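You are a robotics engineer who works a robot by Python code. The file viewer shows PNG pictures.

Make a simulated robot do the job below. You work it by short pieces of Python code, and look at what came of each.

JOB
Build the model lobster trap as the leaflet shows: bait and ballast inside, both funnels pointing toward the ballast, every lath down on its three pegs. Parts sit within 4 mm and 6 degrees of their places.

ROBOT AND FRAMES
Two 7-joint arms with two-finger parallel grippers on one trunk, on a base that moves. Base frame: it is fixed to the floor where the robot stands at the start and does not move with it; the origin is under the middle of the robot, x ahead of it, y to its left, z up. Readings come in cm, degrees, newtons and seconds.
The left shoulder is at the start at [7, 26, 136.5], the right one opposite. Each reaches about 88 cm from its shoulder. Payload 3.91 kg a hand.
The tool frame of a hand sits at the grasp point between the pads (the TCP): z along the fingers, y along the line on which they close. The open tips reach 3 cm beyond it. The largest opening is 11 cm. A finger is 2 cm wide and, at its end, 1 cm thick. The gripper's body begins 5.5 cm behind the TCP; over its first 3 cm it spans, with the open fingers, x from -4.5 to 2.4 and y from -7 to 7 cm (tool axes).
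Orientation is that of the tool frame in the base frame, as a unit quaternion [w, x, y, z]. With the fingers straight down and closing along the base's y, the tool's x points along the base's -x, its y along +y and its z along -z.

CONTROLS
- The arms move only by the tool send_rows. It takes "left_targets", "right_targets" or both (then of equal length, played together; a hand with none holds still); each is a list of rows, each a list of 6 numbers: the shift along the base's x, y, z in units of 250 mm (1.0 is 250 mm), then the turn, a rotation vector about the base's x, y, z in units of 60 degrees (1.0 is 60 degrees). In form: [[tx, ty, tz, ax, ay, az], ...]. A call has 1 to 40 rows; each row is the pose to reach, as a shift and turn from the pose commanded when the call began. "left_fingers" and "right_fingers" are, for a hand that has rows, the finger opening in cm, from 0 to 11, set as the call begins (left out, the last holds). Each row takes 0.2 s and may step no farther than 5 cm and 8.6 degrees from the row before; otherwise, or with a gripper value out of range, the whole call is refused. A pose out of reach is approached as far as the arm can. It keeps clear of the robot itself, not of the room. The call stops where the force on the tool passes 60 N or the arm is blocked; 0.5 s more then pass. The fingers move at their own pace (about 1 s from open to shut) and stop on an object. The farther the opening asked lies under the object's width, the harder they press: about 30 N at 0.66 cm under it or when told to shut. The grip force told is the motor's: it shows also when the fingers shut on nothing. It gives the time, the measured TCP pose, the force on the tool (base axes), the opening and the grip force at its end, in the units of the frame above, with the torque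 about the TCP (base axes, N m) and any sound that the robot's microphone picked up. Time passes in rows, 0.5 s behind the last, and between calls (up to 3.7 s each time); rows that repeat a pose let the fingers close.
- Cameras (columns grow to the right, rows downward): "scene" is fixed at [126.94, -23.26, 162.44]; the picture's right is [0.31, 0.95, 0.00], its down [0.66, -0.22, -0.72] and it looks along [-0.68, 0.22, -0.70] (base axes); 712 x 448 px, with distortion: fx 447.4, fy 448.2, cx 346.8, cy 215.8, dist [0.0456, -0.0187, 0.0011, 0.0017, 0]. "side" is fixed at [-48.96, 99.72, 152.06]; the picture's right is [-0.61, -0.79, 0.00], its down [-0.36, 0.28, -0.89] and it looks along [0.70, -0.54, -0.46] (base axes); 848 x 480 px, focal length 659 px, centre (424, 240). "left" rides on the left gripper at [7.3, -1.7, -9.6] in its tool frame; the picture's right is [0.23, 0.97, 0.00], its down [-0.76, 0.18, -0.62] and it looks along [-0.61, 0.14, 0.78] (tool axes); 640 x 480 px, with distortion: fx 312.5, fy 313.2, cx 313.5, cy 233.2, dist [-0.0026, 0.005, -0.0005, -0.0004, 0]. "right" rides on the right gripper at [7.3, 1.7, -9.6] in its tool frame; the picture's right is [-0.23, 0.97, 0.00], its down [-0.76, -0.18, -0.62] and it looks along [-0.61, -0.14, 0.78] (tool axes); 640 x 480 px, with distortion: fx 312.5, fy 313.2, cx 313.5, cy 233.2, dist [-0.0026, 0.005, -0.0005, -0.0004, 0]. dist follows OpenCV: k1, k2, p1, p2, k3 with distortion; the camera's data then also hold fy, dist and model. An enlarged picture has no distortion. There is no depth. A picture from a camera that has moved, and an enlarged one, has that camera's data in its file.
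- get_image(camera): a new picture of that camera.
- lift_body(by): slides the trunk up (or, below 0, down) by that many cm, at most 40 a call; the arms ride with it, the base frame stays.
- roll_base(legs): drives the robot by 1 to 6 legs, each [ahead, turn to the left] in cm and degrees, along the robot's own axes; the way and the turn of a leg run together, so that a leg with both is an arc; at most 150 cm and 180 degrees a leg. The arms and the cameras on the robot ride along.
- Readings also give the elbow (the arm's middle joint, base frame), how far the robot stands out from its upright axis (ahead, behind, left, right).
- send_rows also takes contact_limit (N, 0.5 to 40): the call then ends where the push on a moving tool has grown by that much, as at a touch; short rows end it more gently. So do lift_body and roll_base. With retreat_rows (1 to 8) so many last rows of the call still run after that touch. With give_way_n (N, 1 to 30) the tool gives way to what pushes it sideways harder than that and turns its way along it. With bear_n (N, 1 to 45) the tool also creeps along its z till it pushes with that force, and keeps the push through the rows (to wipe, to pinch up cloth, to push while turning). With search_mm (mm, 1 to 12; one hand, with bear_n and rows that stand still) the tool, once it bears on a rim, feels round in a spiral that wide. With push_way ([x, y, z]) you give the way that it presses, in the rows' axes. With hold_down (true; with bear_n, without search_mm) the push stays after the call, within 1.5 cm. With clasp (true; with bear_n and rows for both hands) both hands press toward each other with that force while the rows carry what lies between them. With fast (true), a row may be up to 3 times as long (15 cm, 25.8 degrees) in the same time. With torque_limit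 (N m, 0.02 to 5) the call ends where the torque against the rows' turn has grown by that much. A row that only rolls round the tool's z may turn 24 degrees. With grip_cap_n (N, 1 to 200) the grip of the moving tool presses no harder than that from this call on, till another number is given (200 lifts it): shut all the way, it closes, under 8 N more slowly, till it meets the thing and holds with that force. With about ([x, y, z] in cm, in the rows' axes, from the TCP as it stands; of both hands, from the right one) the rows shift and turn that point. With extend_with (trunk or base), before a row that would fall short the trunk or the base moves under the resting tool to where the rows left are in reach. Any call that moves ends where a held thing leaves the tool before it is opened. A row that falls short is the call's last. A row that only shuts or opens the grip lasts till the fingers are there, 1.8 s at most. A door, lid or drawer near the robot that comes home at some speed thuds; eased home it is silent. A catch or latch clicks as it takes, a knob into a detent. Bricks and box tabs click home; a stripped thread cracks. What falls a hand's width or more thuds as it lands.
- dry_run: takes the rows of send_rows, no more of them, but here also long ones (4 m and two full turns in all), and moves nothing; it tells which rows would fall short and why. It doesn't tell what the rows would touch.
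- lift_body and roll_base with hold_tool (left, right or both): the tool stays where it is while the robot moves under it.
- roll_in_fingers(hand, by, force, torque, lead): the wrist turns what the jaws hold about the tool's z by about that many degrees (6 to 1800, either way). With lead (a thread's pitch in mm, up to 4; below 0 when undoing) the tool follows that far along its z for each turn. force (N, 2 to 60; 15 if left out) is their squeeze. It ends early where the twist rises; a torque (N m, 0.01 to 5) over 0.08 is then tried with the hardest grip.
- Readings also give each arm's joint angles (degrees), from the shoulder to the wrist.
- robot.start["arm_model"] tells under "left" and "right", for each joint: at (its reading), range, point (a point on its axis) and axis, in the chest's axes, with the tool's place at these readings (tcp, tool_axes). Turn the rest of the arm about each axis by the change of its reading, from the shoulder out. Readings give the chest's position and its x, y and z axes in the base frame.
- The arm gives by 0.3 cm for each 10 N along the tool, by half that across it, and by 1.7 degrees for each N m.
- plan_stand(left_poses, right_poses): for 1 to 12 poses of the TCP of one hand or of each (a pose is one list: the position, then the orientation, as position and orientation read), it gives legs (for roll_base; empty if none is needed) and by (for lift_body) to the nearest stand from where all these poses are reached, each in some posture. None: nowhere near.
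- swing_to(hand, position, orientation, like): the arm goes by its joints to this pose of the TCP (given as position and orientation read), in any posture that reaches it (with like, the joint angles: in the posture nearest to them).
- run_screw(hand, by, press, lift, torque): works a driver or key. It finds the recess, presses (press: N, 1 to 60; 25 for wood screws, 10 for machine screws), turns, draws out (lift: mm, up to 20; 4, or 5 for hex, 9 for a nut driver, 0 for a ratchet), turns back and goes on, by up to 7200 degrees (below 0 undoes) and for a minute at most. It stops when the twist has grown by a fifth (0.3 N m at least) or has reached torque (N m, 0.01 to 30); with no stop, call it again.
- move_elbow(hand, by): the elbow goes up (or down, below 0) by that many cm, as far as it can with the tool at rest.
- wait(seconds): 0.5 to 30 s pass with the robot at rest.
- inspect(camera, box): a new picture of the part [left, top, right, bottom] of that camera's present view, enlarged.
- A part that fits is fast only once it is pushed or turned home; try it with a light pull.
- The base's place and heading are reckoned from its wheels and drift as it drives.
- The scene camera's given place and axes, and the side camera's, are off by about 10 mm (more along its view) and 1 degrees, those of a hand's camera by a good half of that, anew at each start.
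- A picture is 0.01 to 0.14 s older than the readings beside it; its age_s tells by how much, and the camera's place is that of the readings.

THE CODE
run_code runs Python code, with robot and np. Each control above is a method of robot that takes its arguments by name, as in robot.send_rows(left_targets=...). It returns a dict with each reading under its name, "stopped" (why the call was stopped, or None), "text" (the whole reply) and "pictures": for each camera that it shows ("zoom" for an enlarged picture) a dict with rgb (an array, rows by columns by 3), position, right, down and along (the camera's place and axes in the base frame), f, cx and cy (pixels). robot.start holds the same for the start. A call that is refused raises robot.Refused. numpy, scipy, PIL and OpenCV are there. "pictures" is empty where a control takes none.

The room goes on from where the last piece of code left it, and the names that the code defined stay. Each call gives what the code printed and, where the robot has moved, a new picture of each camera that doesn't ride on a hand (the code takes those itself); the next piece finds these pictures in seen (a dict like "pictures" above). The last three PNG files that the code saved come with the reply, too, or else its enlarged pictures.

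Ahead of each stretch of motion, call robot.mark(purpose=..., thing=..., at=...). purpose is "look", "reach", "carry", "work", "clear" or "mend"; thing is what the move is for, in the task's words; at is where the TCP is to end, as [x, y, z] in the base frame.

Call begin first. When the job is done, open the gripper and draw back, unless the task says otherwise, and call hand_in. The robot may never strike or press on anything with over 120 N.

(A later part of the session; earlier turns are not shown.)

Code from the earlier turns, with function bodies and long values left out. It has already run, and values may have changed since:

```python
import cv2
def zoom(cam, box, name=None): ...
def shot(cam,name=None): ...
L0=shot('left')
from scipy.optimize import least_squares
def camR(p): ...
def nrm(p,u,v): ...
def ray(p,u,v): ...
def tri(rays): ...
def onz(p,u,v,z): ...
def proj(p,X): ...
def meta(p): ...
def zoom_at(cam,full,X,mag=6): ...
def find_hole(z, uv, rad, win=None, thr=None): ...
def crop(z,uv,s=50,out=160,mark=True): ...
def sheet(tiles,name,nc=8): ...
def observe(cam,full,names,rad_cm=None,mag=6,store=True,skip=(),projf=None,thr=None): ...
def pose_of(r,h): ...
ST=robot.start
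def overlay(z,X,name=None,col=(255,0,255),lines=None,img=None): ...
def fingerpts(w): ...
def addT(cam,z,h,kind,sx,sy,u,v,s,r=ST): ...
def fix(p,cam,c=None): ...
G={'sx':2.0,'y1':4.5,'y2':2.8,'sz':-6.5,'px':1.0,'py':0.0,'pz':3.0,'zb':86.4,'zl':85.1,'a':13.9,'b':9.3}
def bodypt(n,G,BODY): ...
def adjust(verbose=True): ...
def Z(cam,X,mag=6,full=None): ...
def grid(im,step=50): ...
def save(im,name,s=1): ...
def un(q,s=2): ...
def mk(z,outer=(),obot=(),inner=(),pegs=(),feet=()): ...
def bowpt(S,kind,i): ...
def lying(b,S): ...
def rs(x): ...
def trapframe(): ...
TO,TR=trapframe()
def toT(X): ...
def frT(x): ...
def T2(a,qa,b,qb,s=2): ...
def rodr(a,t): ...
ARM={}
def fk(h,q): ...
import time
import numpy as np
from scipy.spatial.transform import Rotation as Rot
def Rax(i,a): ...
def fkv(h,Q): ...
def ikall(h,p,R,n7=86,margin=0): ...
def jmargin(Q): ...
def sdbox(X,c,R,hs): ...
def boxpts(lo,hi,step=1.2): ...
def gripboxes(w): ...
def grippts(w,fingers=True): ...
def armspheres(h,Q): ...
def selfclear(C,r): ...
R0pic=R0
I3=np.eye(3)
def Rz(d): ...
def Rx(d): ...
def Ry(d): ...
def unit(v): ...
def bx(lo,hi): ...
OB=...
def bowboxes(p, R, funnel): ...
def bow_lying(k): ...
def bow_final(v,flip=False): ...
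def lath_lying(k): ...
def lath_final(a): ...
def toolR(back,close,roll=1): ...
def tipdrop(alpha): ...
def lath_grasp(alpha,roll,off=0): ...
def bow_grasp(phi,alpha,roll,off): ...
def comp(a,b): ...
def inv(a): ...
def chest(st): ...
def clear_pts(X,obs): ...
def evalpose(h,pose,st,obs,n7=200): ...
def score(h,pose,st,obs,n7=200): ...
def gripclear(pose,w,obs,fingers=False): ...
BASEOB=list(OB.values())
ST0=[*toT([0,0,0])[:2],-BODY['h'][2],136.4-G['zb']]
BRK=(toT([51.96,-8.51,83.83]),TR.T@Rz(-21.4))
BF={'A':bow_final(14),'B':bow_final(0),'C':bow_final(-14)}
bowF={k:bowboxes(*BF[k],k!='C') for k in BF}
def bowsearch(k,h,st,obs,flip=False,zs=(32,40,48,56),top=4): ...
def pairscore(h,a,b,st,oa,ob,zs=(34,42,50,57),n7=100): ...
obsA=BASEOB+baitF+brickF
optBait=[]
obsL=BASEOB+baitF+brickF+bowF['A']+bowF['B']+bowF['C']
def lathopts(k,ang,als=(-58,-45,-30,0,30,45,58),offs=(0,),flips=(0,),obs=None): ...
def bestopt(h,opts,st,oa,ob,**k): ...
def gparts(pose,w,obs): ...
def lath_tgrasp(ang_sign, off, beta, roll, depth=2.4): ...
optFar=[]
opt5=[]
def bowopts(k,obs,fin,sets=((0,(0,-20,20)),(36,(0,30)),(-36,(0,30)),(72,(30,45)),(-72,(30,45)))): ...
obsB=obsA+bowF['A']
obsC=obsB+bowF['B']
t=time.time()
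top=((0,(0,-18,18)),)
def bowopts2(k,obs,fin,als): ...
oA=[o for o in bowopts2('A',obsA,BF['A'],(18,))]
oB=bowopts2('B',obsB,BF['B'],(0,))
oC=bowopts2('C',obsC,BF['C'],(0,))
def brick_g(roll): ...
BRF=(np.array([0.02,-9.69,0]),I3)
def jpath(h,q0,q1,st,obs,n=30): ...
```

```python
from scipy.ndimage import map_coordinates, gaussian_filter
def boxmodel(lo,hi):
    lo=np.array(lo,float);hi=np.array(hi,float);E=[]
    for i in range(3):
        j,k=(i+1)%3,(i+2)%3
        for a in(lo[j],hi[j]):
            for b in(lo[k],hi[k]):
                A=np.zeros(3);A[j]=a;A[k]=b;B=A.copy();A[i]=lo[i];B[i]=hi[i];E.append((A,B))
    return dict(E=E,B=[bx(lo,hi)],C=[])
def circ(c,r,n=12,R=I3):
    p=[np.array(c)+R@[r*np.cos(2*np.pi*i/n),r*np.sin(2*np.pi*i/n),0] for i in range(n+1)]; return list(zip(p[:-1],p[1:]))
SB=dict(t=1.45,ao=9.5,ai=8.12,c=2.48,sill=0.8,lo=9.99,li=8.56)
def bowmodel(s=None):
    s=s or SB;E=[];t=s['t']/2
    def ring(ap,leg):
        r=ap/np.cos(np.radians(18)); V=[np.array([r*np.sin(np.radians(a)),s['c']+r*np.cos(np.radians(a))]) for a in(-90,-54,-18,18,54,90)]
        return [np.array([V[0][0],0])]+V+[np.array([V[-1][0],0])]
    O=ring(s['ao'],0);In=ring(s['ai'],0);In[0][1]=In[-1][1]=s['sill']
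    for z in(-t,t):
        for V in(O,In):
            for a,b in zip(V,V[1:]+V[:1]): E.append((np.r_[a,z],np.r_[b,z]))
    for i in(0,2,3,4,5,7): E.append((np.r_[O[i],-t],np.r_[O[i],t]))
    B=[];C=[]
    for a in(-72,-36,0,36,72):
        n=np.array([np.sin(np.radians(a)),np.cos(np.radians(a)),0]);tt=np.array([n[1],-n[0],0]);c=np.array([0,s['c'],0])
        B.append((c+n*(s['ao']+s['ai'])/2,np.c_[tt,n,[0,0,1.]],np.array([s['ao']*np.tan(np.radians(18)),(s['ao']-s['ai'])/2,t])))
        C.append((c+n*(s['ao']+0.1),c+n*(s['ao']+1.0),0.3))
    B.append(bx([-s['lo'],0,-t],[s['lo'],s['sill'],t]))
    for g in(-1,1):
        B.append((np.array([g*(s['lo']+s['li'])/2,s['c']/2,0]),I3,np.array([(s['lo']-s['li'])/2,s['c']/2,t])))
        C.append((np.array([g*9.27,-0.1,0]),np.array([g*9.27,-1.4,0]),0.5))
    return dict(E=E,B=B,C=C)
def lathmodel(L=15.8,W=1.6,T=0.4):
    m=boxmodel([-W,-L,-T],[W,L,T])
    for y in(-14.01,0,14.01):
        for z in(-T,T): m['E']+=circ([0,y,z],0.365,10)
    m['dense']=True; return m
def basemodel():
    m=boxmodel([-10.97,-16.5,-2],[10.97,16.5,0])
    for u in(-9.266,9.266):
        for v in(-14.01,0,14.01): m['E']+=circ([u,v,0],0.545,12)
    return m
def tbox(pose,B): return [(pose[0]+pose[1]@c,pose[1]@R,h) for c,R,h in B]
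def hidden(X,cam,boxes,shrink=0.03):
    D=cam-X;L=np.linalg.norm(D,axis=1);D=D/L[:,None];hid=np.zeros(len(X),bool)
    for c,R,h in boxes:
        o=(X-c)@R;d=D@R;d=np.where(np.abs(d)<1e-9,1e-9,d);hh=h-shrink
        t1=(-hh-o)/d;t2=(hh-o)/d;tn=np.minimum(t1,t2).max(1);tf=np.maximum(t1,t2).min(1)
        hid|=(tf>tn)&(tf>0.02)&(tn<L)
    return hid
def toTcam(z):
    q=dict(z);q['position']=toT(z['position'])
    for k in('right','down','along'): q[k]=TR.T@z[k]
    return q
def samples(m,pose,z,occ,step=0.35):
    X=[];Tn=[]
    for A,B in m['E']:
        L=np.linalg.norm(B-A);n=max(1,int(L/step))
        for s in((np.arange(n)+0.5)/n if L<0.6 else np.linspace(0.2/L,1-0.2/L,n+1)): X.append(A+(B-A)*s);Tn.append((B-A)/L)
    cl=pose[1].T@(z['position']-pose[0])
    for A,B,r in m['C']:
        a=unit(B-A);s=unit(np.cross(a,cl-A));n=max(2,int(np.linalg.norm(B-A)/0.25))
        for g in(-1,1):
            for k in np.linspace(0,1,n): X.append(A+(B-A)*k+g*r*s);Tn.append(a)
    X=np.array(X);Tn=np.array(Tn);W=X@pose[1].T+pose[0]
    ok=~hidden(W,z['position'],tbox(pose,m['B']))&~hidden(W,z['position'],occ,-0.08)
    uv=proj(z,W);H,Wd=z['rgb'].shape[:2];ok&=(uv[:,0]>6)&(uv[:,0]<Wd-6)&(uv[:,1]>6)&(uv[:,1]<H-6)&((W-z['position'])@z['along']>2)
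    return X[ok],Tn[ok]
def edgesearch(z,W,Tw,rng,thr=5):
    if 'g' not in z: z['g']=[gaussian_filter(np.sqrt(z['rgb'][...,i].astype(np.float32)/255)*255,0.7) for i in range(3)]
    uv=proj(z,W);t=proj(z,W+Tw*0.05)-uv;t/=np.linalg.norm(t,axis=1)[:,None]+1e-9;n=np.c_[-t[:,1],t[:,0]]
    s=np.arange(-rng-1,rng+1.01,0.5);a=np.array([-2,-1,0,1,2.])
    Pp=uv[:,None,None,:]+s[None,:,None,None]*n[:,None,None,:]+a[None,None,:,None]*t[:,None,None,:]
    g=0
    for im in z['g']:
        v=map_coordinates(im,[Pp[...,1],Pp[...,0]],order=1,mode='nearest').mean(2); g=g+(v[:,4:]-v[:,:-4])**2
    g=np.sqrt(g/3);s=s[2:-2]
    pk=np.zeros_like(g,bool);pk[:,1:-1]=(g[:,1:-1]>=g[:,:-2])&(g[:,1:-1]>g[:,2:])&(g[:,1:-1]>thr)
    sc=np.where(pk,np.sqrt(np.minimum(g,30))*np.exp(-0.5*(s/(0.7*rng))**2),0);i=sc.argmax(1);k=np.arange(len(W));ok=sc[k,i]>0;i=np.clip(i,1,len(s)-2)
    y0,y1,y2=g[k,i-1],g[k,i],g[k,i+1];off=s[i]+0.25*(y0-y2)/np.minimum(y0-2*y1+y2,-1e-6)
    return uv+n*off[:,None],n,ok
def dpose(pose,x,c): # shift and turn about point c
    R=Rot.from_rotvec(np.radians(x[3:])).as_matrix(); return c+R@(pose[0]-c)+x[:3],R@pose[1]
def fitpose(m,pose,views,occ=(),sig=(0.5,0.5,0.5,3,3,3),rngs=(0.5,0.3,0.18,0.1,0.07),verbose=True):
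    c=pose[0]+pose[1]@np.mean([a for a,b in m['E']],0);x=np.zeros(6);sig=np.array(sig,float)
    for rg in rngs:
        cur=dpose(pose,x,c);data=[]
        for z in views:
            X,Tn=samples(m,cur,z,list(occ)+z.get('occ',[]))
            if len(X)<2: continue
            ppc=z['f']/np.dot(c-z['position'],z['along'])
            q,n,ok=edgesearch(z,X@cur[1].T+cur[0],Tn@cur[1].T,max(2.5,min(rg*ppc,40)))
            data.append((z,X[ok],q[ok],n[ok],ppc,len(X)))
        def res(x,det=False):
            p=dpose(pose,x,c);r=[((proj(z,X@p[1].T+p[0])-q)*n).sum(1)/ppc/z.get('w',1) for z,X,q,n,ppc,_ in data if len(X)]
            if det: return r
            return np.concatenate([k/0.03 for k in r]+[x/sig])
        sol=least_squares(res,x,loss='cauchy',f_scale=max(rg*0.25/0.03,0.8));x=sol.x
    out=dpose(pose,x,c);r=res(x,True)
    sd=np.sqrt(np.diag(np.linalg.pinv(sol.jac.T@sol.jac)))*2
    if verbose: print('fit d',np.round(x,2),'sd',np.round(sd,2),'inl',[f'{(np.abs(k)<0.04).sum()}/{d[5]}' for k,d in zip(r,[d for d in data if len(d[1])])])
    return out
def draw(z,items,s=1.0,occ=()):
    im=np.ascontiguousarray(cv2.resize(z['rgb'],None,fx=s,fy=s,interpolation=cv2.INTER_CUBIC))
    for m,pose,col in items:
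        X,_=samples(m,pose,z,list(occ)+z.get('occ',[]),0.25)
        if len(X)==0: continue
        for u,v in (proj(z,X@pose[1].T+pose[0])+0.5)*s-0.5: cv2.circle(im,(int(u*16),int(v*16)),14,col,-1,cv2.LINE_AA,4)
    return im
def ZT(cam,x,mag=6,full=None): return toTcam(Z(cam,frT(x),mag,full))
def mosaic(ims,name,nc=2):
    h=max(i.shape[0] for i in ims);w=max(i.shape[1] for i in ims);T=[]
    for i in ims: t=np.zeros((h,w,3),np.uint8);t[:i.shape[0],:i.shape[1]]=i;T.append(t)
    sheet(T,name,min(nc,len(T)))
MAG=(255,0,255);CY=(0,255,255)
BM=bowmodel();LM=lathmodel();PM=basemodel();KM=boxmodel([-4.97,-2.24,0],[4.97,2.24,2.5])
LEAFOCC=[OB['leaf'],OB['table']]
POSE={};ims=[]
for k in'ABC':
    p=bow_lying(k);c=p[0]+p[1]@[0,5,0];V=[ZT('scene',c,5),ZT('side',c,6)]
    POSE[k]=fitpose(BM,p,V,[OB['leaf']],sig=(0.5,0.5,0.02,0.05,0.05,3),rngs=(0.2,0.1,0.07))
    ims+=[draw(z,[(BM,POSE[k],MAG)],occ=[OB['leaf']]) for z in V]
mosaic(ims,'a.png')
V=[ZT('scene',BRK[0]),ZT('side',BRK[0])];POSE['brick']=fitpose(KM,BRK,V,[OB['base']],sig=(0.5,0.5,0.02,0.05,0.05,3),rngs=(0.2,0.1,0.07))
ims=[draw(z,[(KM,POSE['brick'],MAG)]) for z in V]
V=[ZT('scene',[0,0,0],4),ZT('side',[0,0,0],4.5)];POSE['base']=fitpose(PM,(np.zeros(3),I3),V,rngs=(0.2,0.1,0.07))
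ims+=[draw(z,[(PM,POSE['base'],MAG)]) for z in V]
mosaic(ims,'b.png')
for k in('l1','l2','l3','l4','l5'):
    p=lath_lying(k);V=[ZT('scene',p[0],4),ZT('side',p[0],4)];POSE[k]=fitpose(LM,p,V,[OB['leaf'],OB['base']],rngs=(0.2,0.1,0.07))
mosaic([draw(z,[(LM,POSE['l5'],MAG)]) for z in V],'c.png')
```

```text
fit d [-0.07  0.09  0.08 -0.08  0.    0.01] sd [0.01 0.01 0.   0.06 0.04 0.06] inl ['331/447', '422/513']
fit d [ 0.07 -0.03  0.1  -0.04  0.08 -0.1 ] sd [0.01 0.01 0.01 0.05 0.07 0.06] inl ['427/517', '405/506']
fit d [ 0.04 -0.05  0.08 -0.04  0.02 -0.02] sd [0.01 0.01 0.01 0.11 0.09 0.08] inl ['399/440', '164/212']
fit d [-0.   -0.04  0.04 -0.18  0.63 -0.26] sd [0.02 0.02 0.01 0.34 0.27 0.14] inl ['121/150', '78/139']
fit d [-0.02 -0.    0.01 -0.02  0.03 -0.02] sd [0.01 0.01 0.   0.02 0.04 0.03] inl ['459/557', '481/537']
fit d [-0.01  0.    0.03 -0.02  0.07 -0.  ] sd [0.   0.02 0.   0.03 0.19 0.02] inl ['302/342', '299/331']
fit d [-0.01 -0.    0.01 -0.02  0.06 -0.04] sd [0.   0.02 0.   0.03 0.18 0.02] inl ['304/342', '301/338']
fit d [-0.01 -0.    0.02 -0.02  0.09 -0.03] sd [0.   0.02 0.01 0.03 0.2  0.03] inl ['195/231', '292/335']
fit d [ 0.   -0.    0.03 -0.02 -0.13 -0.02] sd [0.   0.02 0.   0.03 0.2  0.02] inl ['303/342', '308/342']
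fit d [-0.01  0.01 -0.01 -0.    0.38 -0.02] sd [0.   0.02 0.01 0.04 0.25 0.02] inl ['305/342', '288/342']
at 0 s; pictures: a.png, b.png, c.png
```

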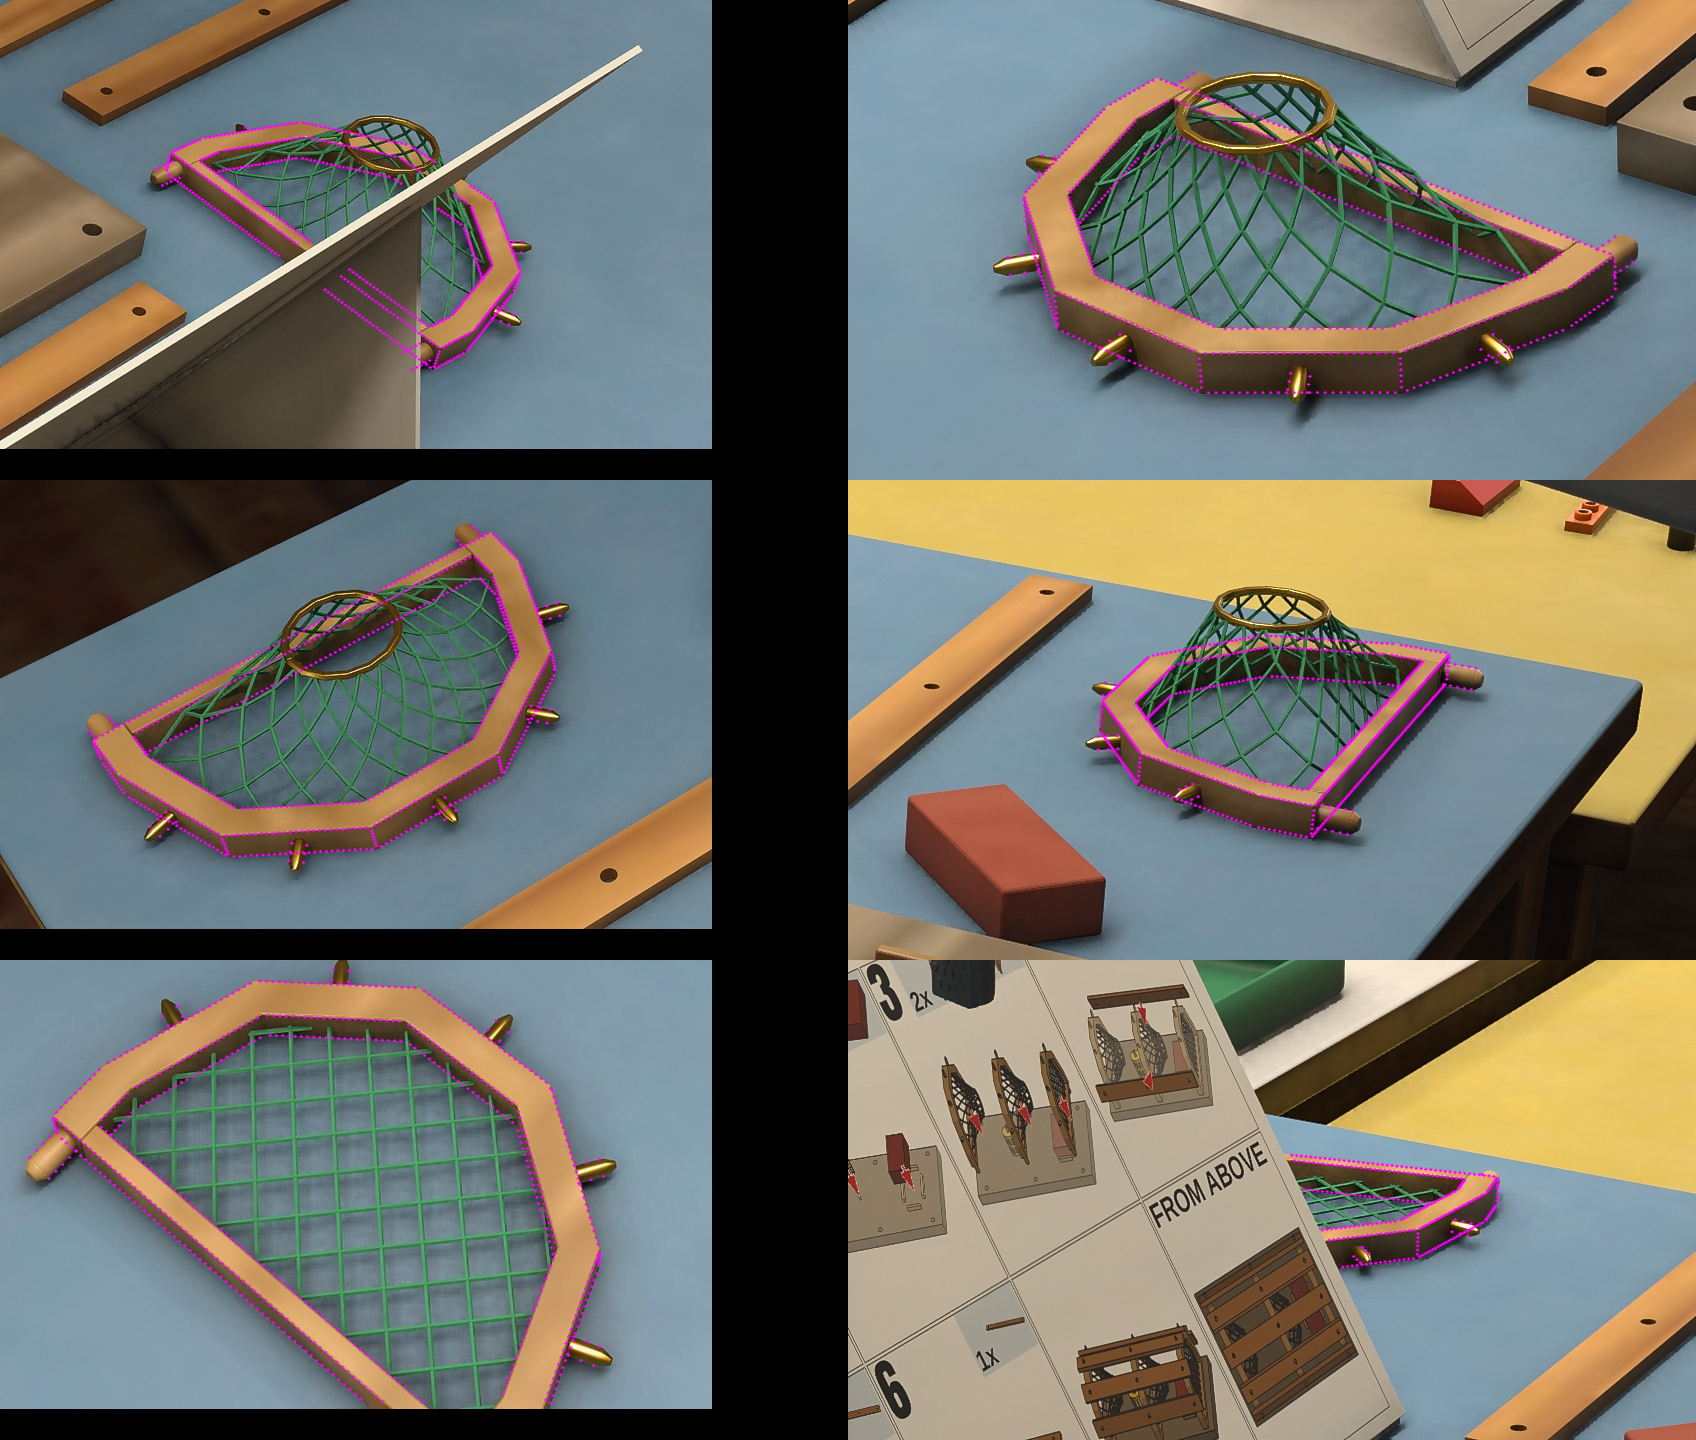

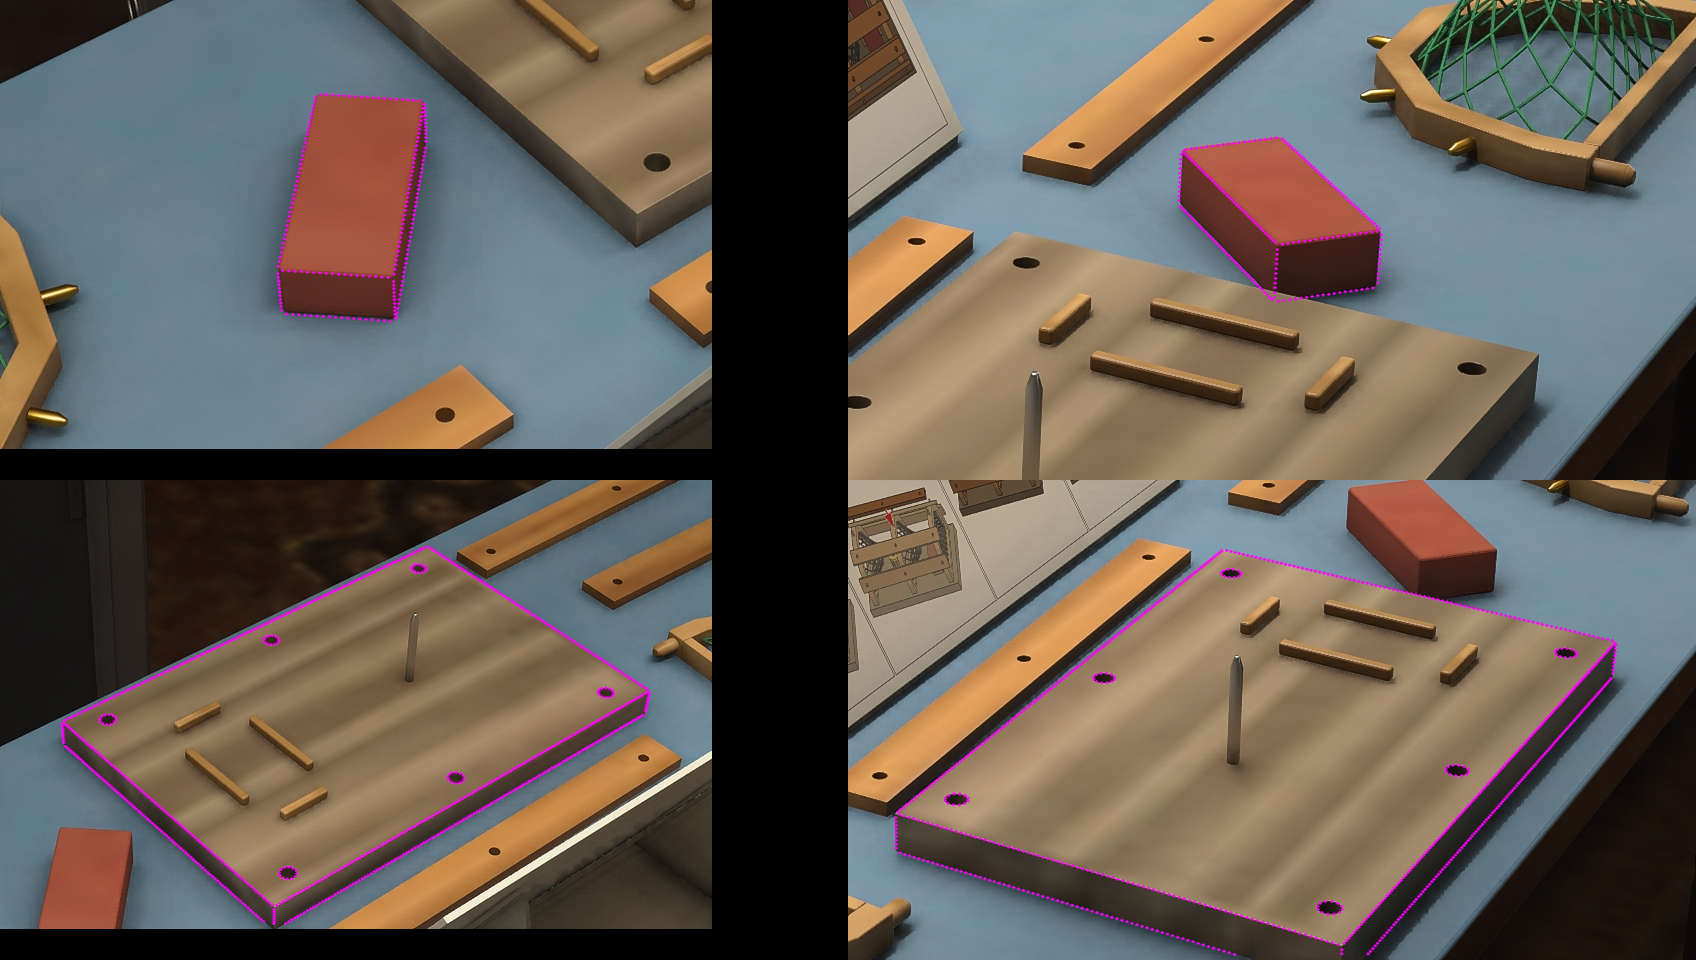

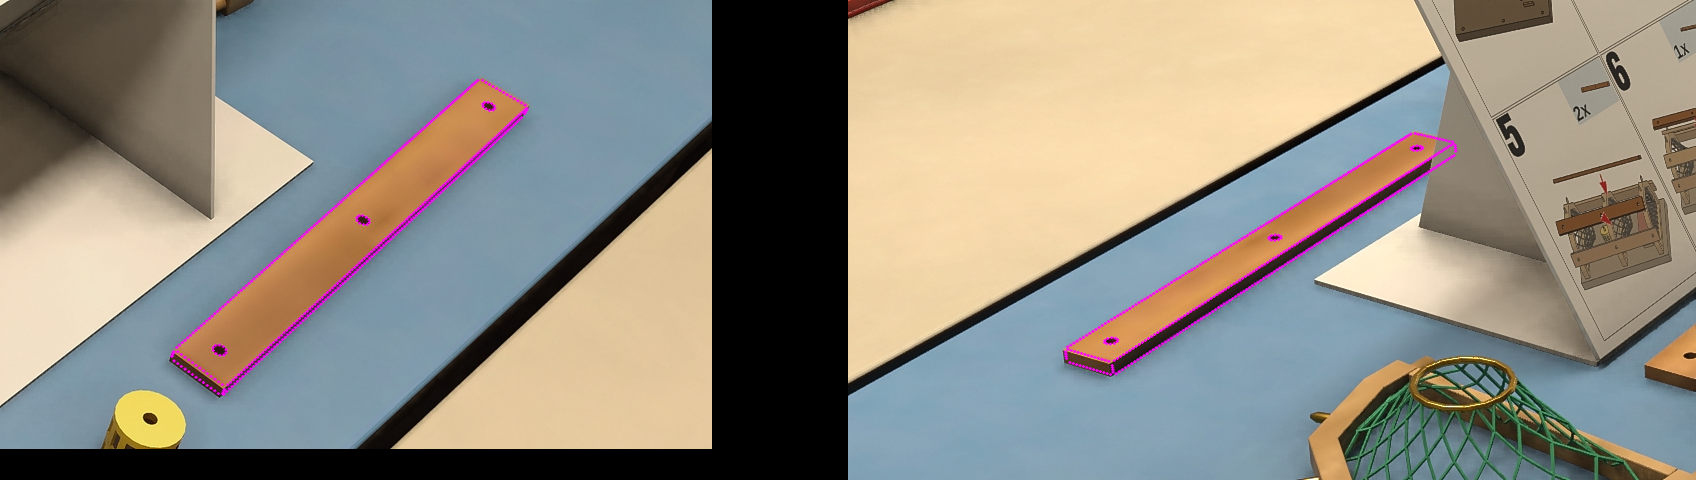

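```python
VB={k:[ZT('scene',POSE[k][0]+POSE[k][1]@[0,5,0],5),ZT('side',POSE[k][0]+POSE[k][1]@[0,5,0],6)] for k in'ABC'}
def cost(s):
    m=bowmodel(s);tot=[];zs=[]
    for k in'ABC':
        p=fitpose(m,POSE[k],VB[k],[OB['leaf'],OB['rib2']],rngs=(0.12,0.08),verbose=False);zs.append(p[0][2]-s['t']/2)
        for z in VB[k]:
            X,Tn=samples(m,p,z,[OB['leaf'],OB['rib2']]);W=X@p[1].T+p[0];q,n,ok=edgesearch(z,W,Tn@p[1].T,4)
            ppc=z['f']/np.dot(p[0]-z['position'],z['along']);e=np.abs(((proj(z,W)-q)*n).sum(1))/ppc;e[~ok]=1;tot+=list(np.minimum(e,0.06))
    return round(np.mean(tot),4),np.round(zs,2)
for key,vals in(('t',(1.45,1.5,1.55,1.6,1.65,1.7)),('ai',(8.05,8.1,8.15)),('ao',(9.45,9.5,9.55)),('c',(2.4,2.45,2.5,2.55)),('sill',(0.7,0.8,0.9))):
    cs=[cost({**SB,key:v}) for v in vals];print(key,list(zip(vals,cs)));SB[key]=vals[int(np.argmin([c[0] for c in cs]))]
print(SB);BM=bowmodel()
for k in'ABC': POSE[k]=fitpose(BM,POSE[k],VB[k],[OB['leaf'],OB['rib2']],rngs=(0.12,0.08,0.07));print(POSE[k][0],Rot.from_matrix(POSE[k][1]).as_euler('xyz',degrees=True))
# funnel ring
zr1,zr2=VB['B']
print('ring',POSE['B'][1].T@(tri([ray(zr1,342,154),ray(zr2,424,128)])[0]-POSE['B'][0]))
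```

```text
t [(1.45, (np.float64(0.0221), array([-1.9 , -1.88, -1.9 ]))), (1.5, (np.float64(0.0182), array([-1.94, -1.91, -1.95]))), (1.55, (np.float64(0.0205), array([-1.98, -1.95, -2.  ]))), (1.6, (np.float64(0.0259), array([-2.03, -1.99, -2.05]))), (1.65, (np.float64(0.0275), array([-2.08, -2.04, -2.1 ]))), (1.7, (np.float64(0.0275), array([-2.14, -2.09, -2.14])))]
ai [(8.05, (np.float64(0.0245), array([-1.93, -1.92, -1.95]))), (8.1, (np.float64(0.02), array([-1.94, -1.91, -1.95]))), (8.15, (np.float64(0.0194), array([-1.94, -1.91, -1.95])))]
ao [(9.45, (np.float64(0.0282), array([-1.93, -1.91, -1.95]))), (9.5, (np.float64(0.0194), array([-1.94, -1.91, -1.95]))), (9.55, (np.float64(0.0214), array([-1.96, -1.91, -1.94])))]
c [(2.4, (np.float64(0.0262), array([-1.93, -1.92, -1.94]))), (2.45, (np.float64(0.0211), array([-1.94, -1.91, -1.95]))), (2.5, (np.float64(0.0198), array([-1.95, -1.91, -1.95]))), (2.55, (np.float64(0.0248), array([-1.95, -1.91, -1.95])))]
sill [(0.7, (np.float64(0.0241), array([-1.95, -1.91, -1.94]))), (0.8, (np.float64(0.0198), array([-1.95, -1.91, -1.95]))), (0.9, (np.float64(0.0234), array([-1.93, -1.91, -1.93])))]
{'t': 1.5, 'ao': 9.5, 'ai': 8.15, 'c': 2.5, 'sill': 0.8, 'lo': 9.99, 'li': 8.56}
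fit d [ 0.01 -0.03 -0.03 -0.02  0.07 -0.11] sd [0.01 0.01 0.01 0.06 0.05 0.07] inl ['234/292', '443/512']
[16.82 22.21 -1.2 ] [-0.11  0.07 -5.5 ]
fit d [-0.02 -0.   -0.01 -0.    0.03  0.04] sd [0.01 0.01 0.01 0.05 0.06 0.06] inl ['445/516', '417/505']
[ -5.95 -46.05  -1.16] [ -0.11  -0.04 -88.57]
fit d [ 0.   -0.01 -0.03 -0.12  0.03 -0.01] sd [0.01 0.01 0.01 0.09 0.11 0.07] inl ['415/439', '179/212']
[ 37.26 -52.11  -1.2 ] [-0.15  0.08 12.44]
ring [-0.08  5.64  5.27]
at 0 s; pictures: 130_zoom.png, 131_zoom.png, 132_zoom.png
```

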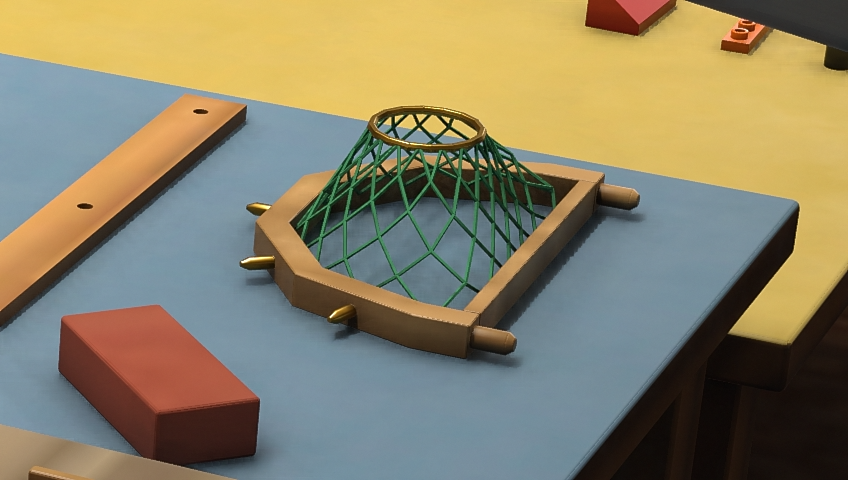

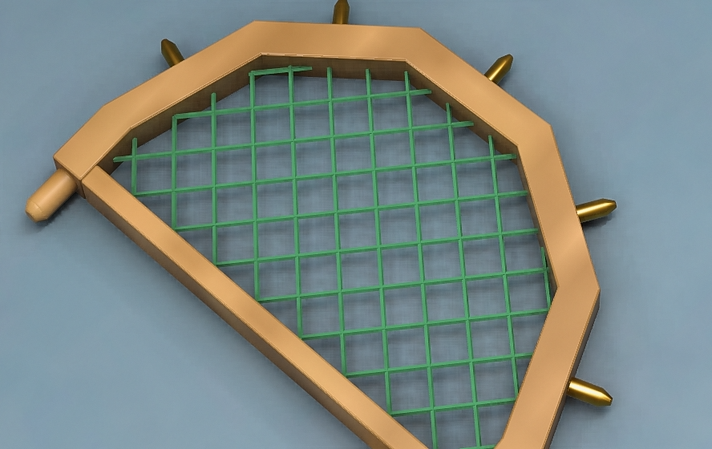

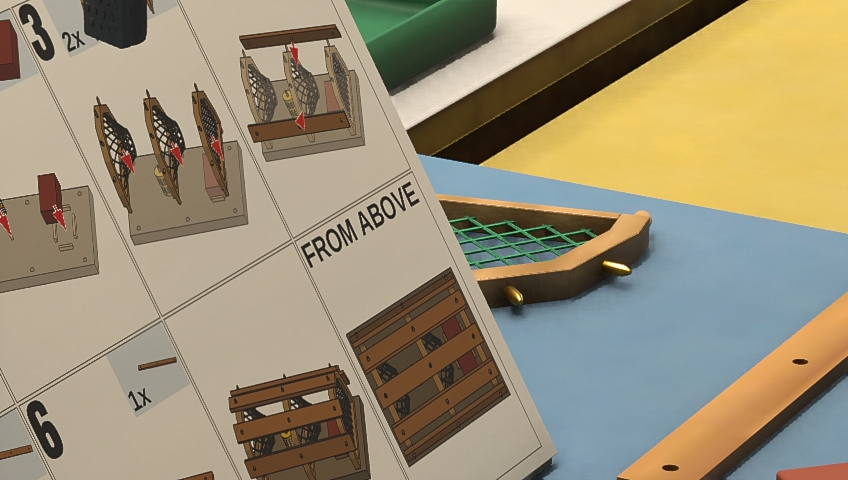

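```python
SB['ai']=8.13;SB['c']=2.49;BM=bowmodel()
MOUNT={}
for h,full in(('left',L0),('right',R0pic)):
    f_=fix(full,h);MOUNT[h]=comp(inv(pose_of(ST,h)),(f_['position'],camR(f_)));print(h,MOUNT[h][0])
INTR={k:L0[k] for k in('f','fy','cx','cy','dist')}
WT=(TO,TR)                       # trap -> world
REG=[(np.zeros(3),I3)]           # odometry -> world
def o2t(p): return comp(inv(WT),comp(REG[0],p))
def t2o(p): return comp(inv(REG[0]),comp(WT,p))
def quat(R): q=Rot.from_matrix(R).as_quat(); return [float(q[3]),float(q[0]),float(q[1]),float(q[2])]
def rv(R): return np.degrees(Rot.from_matrix(R).as_rotvec())
CMD={h:pose_of(ST,h) for h in('left','right')}   # commanded pose, odometry frame
LAST=[ST];WID={'left':11.,'right':11.}
def cur(h): return o2t(CMD[h])
def report(r,hs):
    LAST[0]=r
    s=f"t={r.get('time_s')} stopped={r['stopped']}"
    for h in hs:
        m=o2t(pose_of(r,h));c=cur(h)
        s+=f"\n {h} at {m[0]} off {m[0]-c[0]} {rv(m[1]@c[1].T)} F {TR.T@np.array(r[h+'_wrist_force'])} M {TR.T@np.array(r[h+'_moment'])} w {r[h+'_gripper_width']} g {r[h+'_grip_force']}\n   q {r[h+'_joint angles']} elbow {o2t((np.array(r[h+'_elbow']),I3))[0]}"
    known=('stopped','text','time_s','pictures','trunk travel left (down, up)','robot x, y, heading','stands out','chest position','chest axes')
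    ex={k:v for k,v in r.items() if k not in known and not any(k==h+'_'+n for h in('left','right') for n in('position','orientation','wrist_force','moment','gripper_width','grip_force','joint angles','elbow'))}
    print(s,'\n chest',r.get('chest position'),ex if ex else '')
def stand(r=None):
    r=r or LAST[0];c=o2t((np.array(r['chest position'],float),np.array(r['chest axes'],float).T))
    return [c[0][0],c[0][1],np.degrees(np.arctan2(c[1][1,0],c[1][0,0])),c[0][2]]
def path(start,wps,v=4.0,w=7.0,k=2.5,nrows=None):
    # wps: (p,R) or (p,R,speed cm/row); smooth by a moving mean of k rows
    Ps=[start[0]];Qs=[Rot.from_matrix(start[1]).as_quat()];T=[0.]
    for x in wps:
        q=Rot.from_matrix(x[1]).as_quat();q=q if q@Qs[-1]>0 else -q;vv=x[2] if len(x)>2 else v
        ang=np.degrees(2*np.arccos(min(1,q@Qs[-1])));T.append(T[-1]+max(np.linalg.norm(x[0]-Ps[-1])/vv,ang/w,0.3));Ps.append(np.array(x[0],float));Qs.append(q)
    T=np.array(T);Ps=np.array(Ps);Qs=np.array(Qs);n=nrows or int(np.ceil(T[-1]+k));sc=(T[-1]+k)/n
    from scipy.spatial.transform import Slerp
    sl=Slerp(T,Rot.from_quat(Qs));out=[]
    for i in range(1,n+1):
        ts=np.clip(i*sc-np.linspace(0,k,11),0,T[-1]);p=np.array([np.interp(ts,T,Ps[:,j]).mean() for j in range(3)])
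        out.append((p,sl(ts).mean().as_matrix()))
    out[-1]=(Ps[-1],Rot.from_quat(Qs[-1]).as_matrix());return out
def rows_of(h,poses):
    c=CMD[h];rows=[];prev=np.zeros(3)
    for p in poses:
        o=t2o(p[:2]);r=rv(o[1]@c[1].T);n=np.linalg.norm(r)
        if n>90:
            r2=r*(1-360/n)
            if np.linalg.norm(r2-prev)<np.linalg.norm(r-prev): r=r2
        prev=r;rows.append([float(x) for x in np.r_[(o[0]-c[0])/25,r/60]])
    return rows
def dry(**kw):
    r=robot.dry_run(**{h+'_targets':rows_of(h,p) for h,p in kw.items()});print('dry:',r['text']);return r
def send(left=None,right=None,fl=None,fr=None,quiet=False,**kw):
    a={};hs=[]
    for h,p,f in(('left',left,fl),('right',right,fr)):
        if p is None: continue
        a[h+'_targets']=rows_of(h,p);hs.append((h,p))
        if f is not None: a[h+'_fingers']=float(f);WID[h]=f
    r=robot.send_rows(**a,**kw)
    for h,p in hs: CMD[h]=t2o(p[-1][:2]) if not r['stopped'] else pose_of(r,h)
    report(r,[h for h,p in hs]);return r
def mark(purpose,thing,p): robot.mark(purpose=purpose,thing=thing,at=[round(float(x),1) for x in t2o((np.array(p,float),I3))[0]])
def swing(h,pose,like=None):
    o=t2o(pose);a=dict(hand=h,position=[float(x) for x in o[0]],orientation=quat(o[1]))
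    if like is not None: a['like']=[float(x) for x in like]
    r=robot.swing_to(**a);CMD[h]=o;report(r,[h]);return r
def up(p,dz): return (p[0]+np.array([0,0,dz]),p[1])
def flat(p,z=None):
    y=np.degrees(np.arctan2(p[1][1,0],p[1][0,0]));q=p[0].copy()
    if z is not None: q[2]=z
    return q,Rz(y)
BRK=flat(POSE['brick'],-1.96)
gB=comp(BRK,brick_g(-1));pre=up(gB,19)
Q,m,cl=evalpose('right',pre,ST0,BASEOB,700);k=(m>10)&(cl>2);Q=Q[k];m=m[k]
q=Q[np.argmax(m)];print(q,m.max(),jpath('right',ARM['right']['q0'],q,ST0,BASEOB))
mark('reach','ballast',gB[0])
r=swing('right',pre,q)
print(r['text'])
```

```text
left [ 6.7  -1.65 -8.75]
right [  8.19   1.98 -10.49]
[ 104.47    7.3  -121.33   95.42  -59.46   11.64   18.95] 24.539040634262278 {'dev': np.float64(14.6), 'zmin': np.float64(11.9), 'zmax': np.float64(27.7), 'cl': np.float64(20.5), 'sc': np.float64(11.2), 'tilt': 46}
t=5.5 stopped=None
 right at [  3.06 -24.53  20.89] off [ 0.06  0.03 -0.05] [ 0.28  0.23 -0.01] F [-0.78  0.74 -0.6 ] M [ 0.01 -0.   -0.01] w 11.01 g 0.0
   q [104.8, 7.2, -122.1, 95.3, -58.5, 12.2, 19.1] elbow [-11.53 -40.    58.64] 
 chest [0.02, 0.06, 136.21] 
time_s: 5.5
left_position: [43.84, 40.54, 119.44]
left_orientation: [-0.001, 0.0, 1.0, 0.0]
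left_wrist_force: [0.0, 0.2, -0.2]
left_moment: [0.0, 0.02, 0.02]
left_gripper_width: 10.99
left_grip_force: 0.1
left_joint angles: [-35.3, 135.8, 23.3, 120.1, -53.4, 20.7, 150.5]
left_elbow: [25.48, 51.58, 157.86]
right_position: [52.01, -8.51, 106.72]
right_orientation: [-0.001, 0.982, -0.188, -0.003]
right_wrist_force: [-1.0, 0.4, -0.6]
right_moment: [0.01, 0.0, -0.01]
right_gripper_width: 11.01
right_grip_force: 0.0
right_joint angles: [104.8, 7.2, -122.1, 95.3, -58.5, 12.2, 19.1]
right_elbow: [44.16, -28.27, 144.47]
trunk travel left (down, up): [-87.5, 6.5]
robot x, y, heading: [-0.09, 0.2, -0.1]
stands out: [60.9, 28.4, 59.9, 35.0]
chest position: [0.02, 0.06, 136.21]
chest axes: [[1.0, 0.0, -0.0001], [0.0, 1.0, -0.0003], [0.0001, 0.0003, 1.0]]
at 6 s; pictures: scene, side
```

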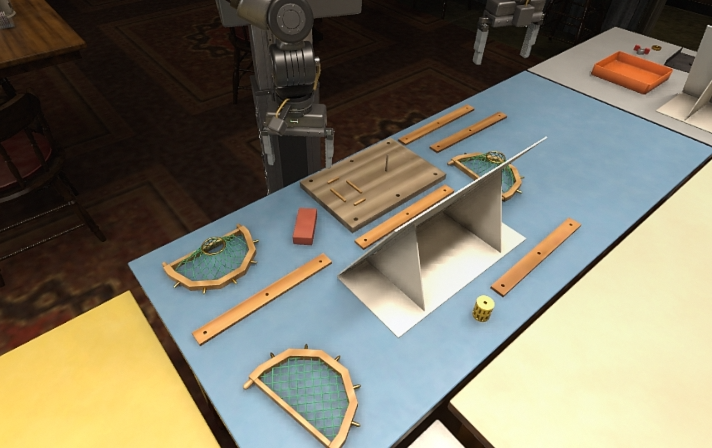

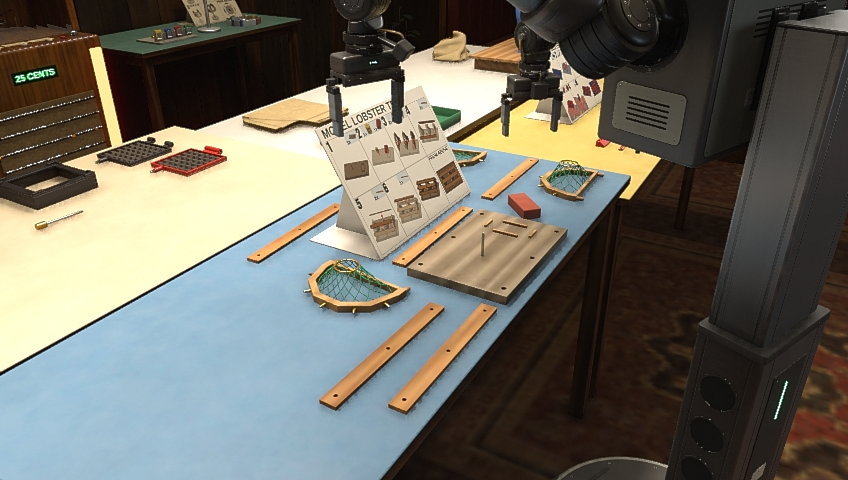

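```python
def HV(h,tool,x=None,mag=2):
    cp=comp(tool,MOUNT[h]);full=dict(INTR,position=cp[0],right=cp[1][:,0],down=cp[1][:,1],along=cp[1][:,2])
    z=shot(h) if x is None else zoom_at(h,full,np.array(x,float),mag)
    raw=meta(z);z=dict(z);z.update(position=cp[0],right=cp[1][:,0],down=cp[1][:,1],along=cp[1][:,2],raw=raw,hand=h)
    z['occ']=handocc(tool,LAST[0][h+'_gripper_width']);return z
def handocc(tool,w): 
    B=[bx(a,b) for i,(a,b) in enumerate(gripboxes(w)) if i!=2];return tbox(tool,B)
def merge(items):
    m=dict(E=[],B=[],C=[])
    for mm,p in items:
        m['E']+=[(p[0]+p[1]@a,p[0]+p[1]@b) for a,b in mm['E']];m['B']+=tbox(p,mm['B']);m['C']+=[(p[0]+p[1]@a,p[0]+p[1]@b,r) for a,b,r in mm['C']]
    return m
ID=(np.zeros(3),I3)
def screws(sx): return np.array([[sx*G['sx'],y,G['sz']] for y in(-G['y1'],-G['y2'],G['y2'],G['y1'])])
tool=cur('right')
V=[ZT('scene',tool[0]+[0,0,4]),ZT('side',tool[0]+[0,0,4])]
X=np.vstack([screws(1),screws(-1),fingerpts(11)])@tool[1].T+tool[0]
mosaic([cv2.resize(overlay(z,X),None,fx=1.3,fy=1.3) for z in V],'a.png',1)
hv=[HV('right',tool),HV('right',tool,BRK[0],2),HV('right',tool,[0,-5,0],2)]
sc_=merge([(PM,ID),(KM,BRK),(BM,POSE['B'])])
d=fitpose(sc_,ID,hv,rngs=(0.5,0.3,0.15,0.1))
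t2=comp(inv(d),tool);print('tool by hand cam',t2[0]-tool[0],rv(t2[1]@tool[1].T))
mosaic([draw(z,[(sc_,d,MAG)]) for z in hv],'b.png')
```

```text
fit d [ 0.23 -0.08 -0.01 -0.13 -0.26  0.22] sd [0.   0.   0.01 0.07 0.08 0.02] inl ['323/494', '343/402', '274/318']
tool by hand cam [-0.16  0.02 -0.02] [ 0.13  0.26 -0.22]
at 6 s; pictures: a.png, b.png
```

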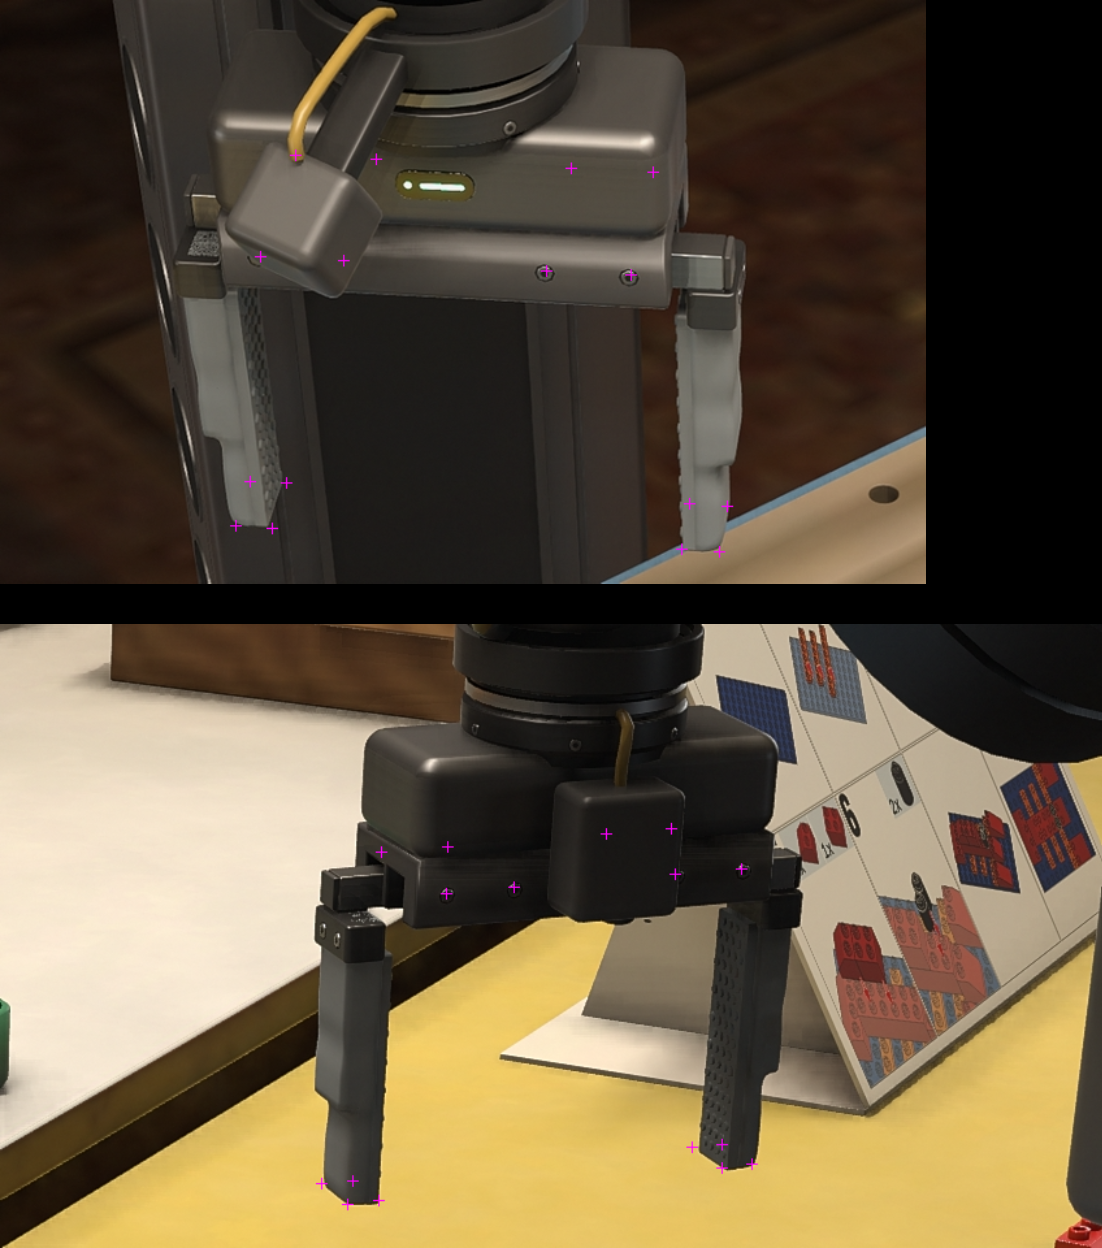

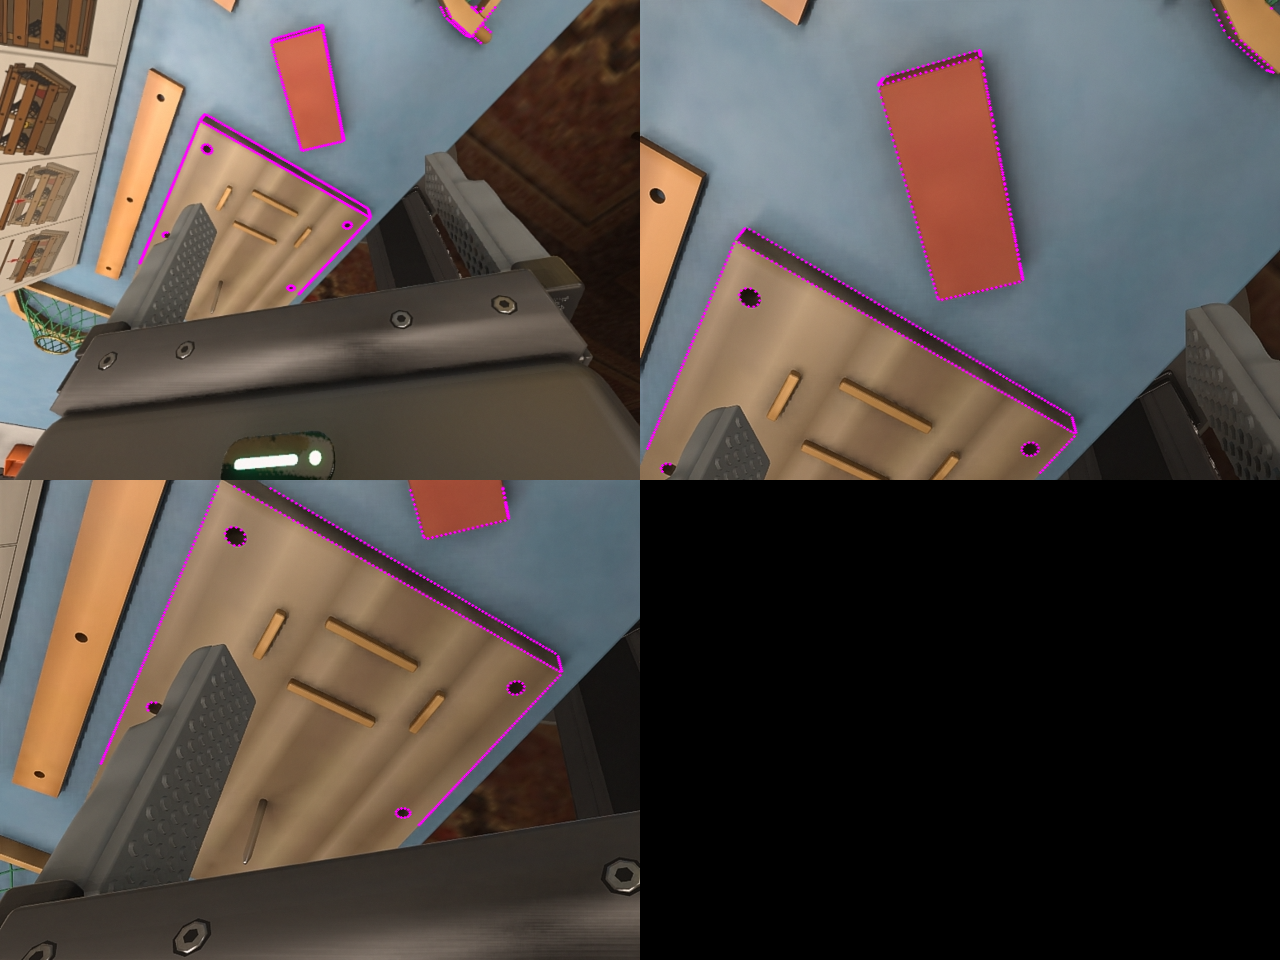

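```python
gB=up(comp(BRK,brick_g(-1)),0.1);gF=up(comp(BRF,brick_g(-1)),0.1)
mark('reach','ballast',gB[0])
r=send(right=path(cur('right'),[up(gB,3),(*gB,1.5)]),fr=6.5)
r=send(right=[gB]*2,fr=0)
p=path(cur('right'),[(*up(gB,6.5),2.5),(*up(gF,4.5),3),(*up(gF,1.4),1.5)])
dry(right=p)
```

```text
t=7.6 stopped=None
 right at [  3.07 -24.63   3.65] off [ 0.08 -0.07  1.61] [-1.55  0.98 -0.12] F [ 0.66 -2.95 37.  ] M [-0.95  1.03  0.02] w 6.54 g 1.0
   q [83.1, 1.5, -128.0, 75.1, -53.2, 2.4, 8.4] elbow [ -9.93 -36.56  44.43] 
 chest [-0.39, 0.13, 136.78] {"right joints allow a turn about the tool's z of": [190.0, -190.0]}
t=9.2 stopped=None
 right at [  3.33 -24.15   3.65] off [0.33 0.42 1.61] [ 0.14 -0.63  0.1 ] F [ 2.9  3.8 38.9] M [0.09 0.21 0.02] w 0.03 g 17.3
   q [83.2, 2.6, -127.3, 76.3, -51.4, 1.4, 8.2] elbow [-10.44 -37.28  44.42] 
 chest [-0.47, 0.22, 136.79] {'left_mean force': [0.2, 0.04, -0.14], 'right_mean force': [-0.01, -0.42, 39.0], "right joints allow a turn about the tool's z of": [190.0, -190.0]}
dry: every row is in reach
at 9 s; pictures: scene, side
```

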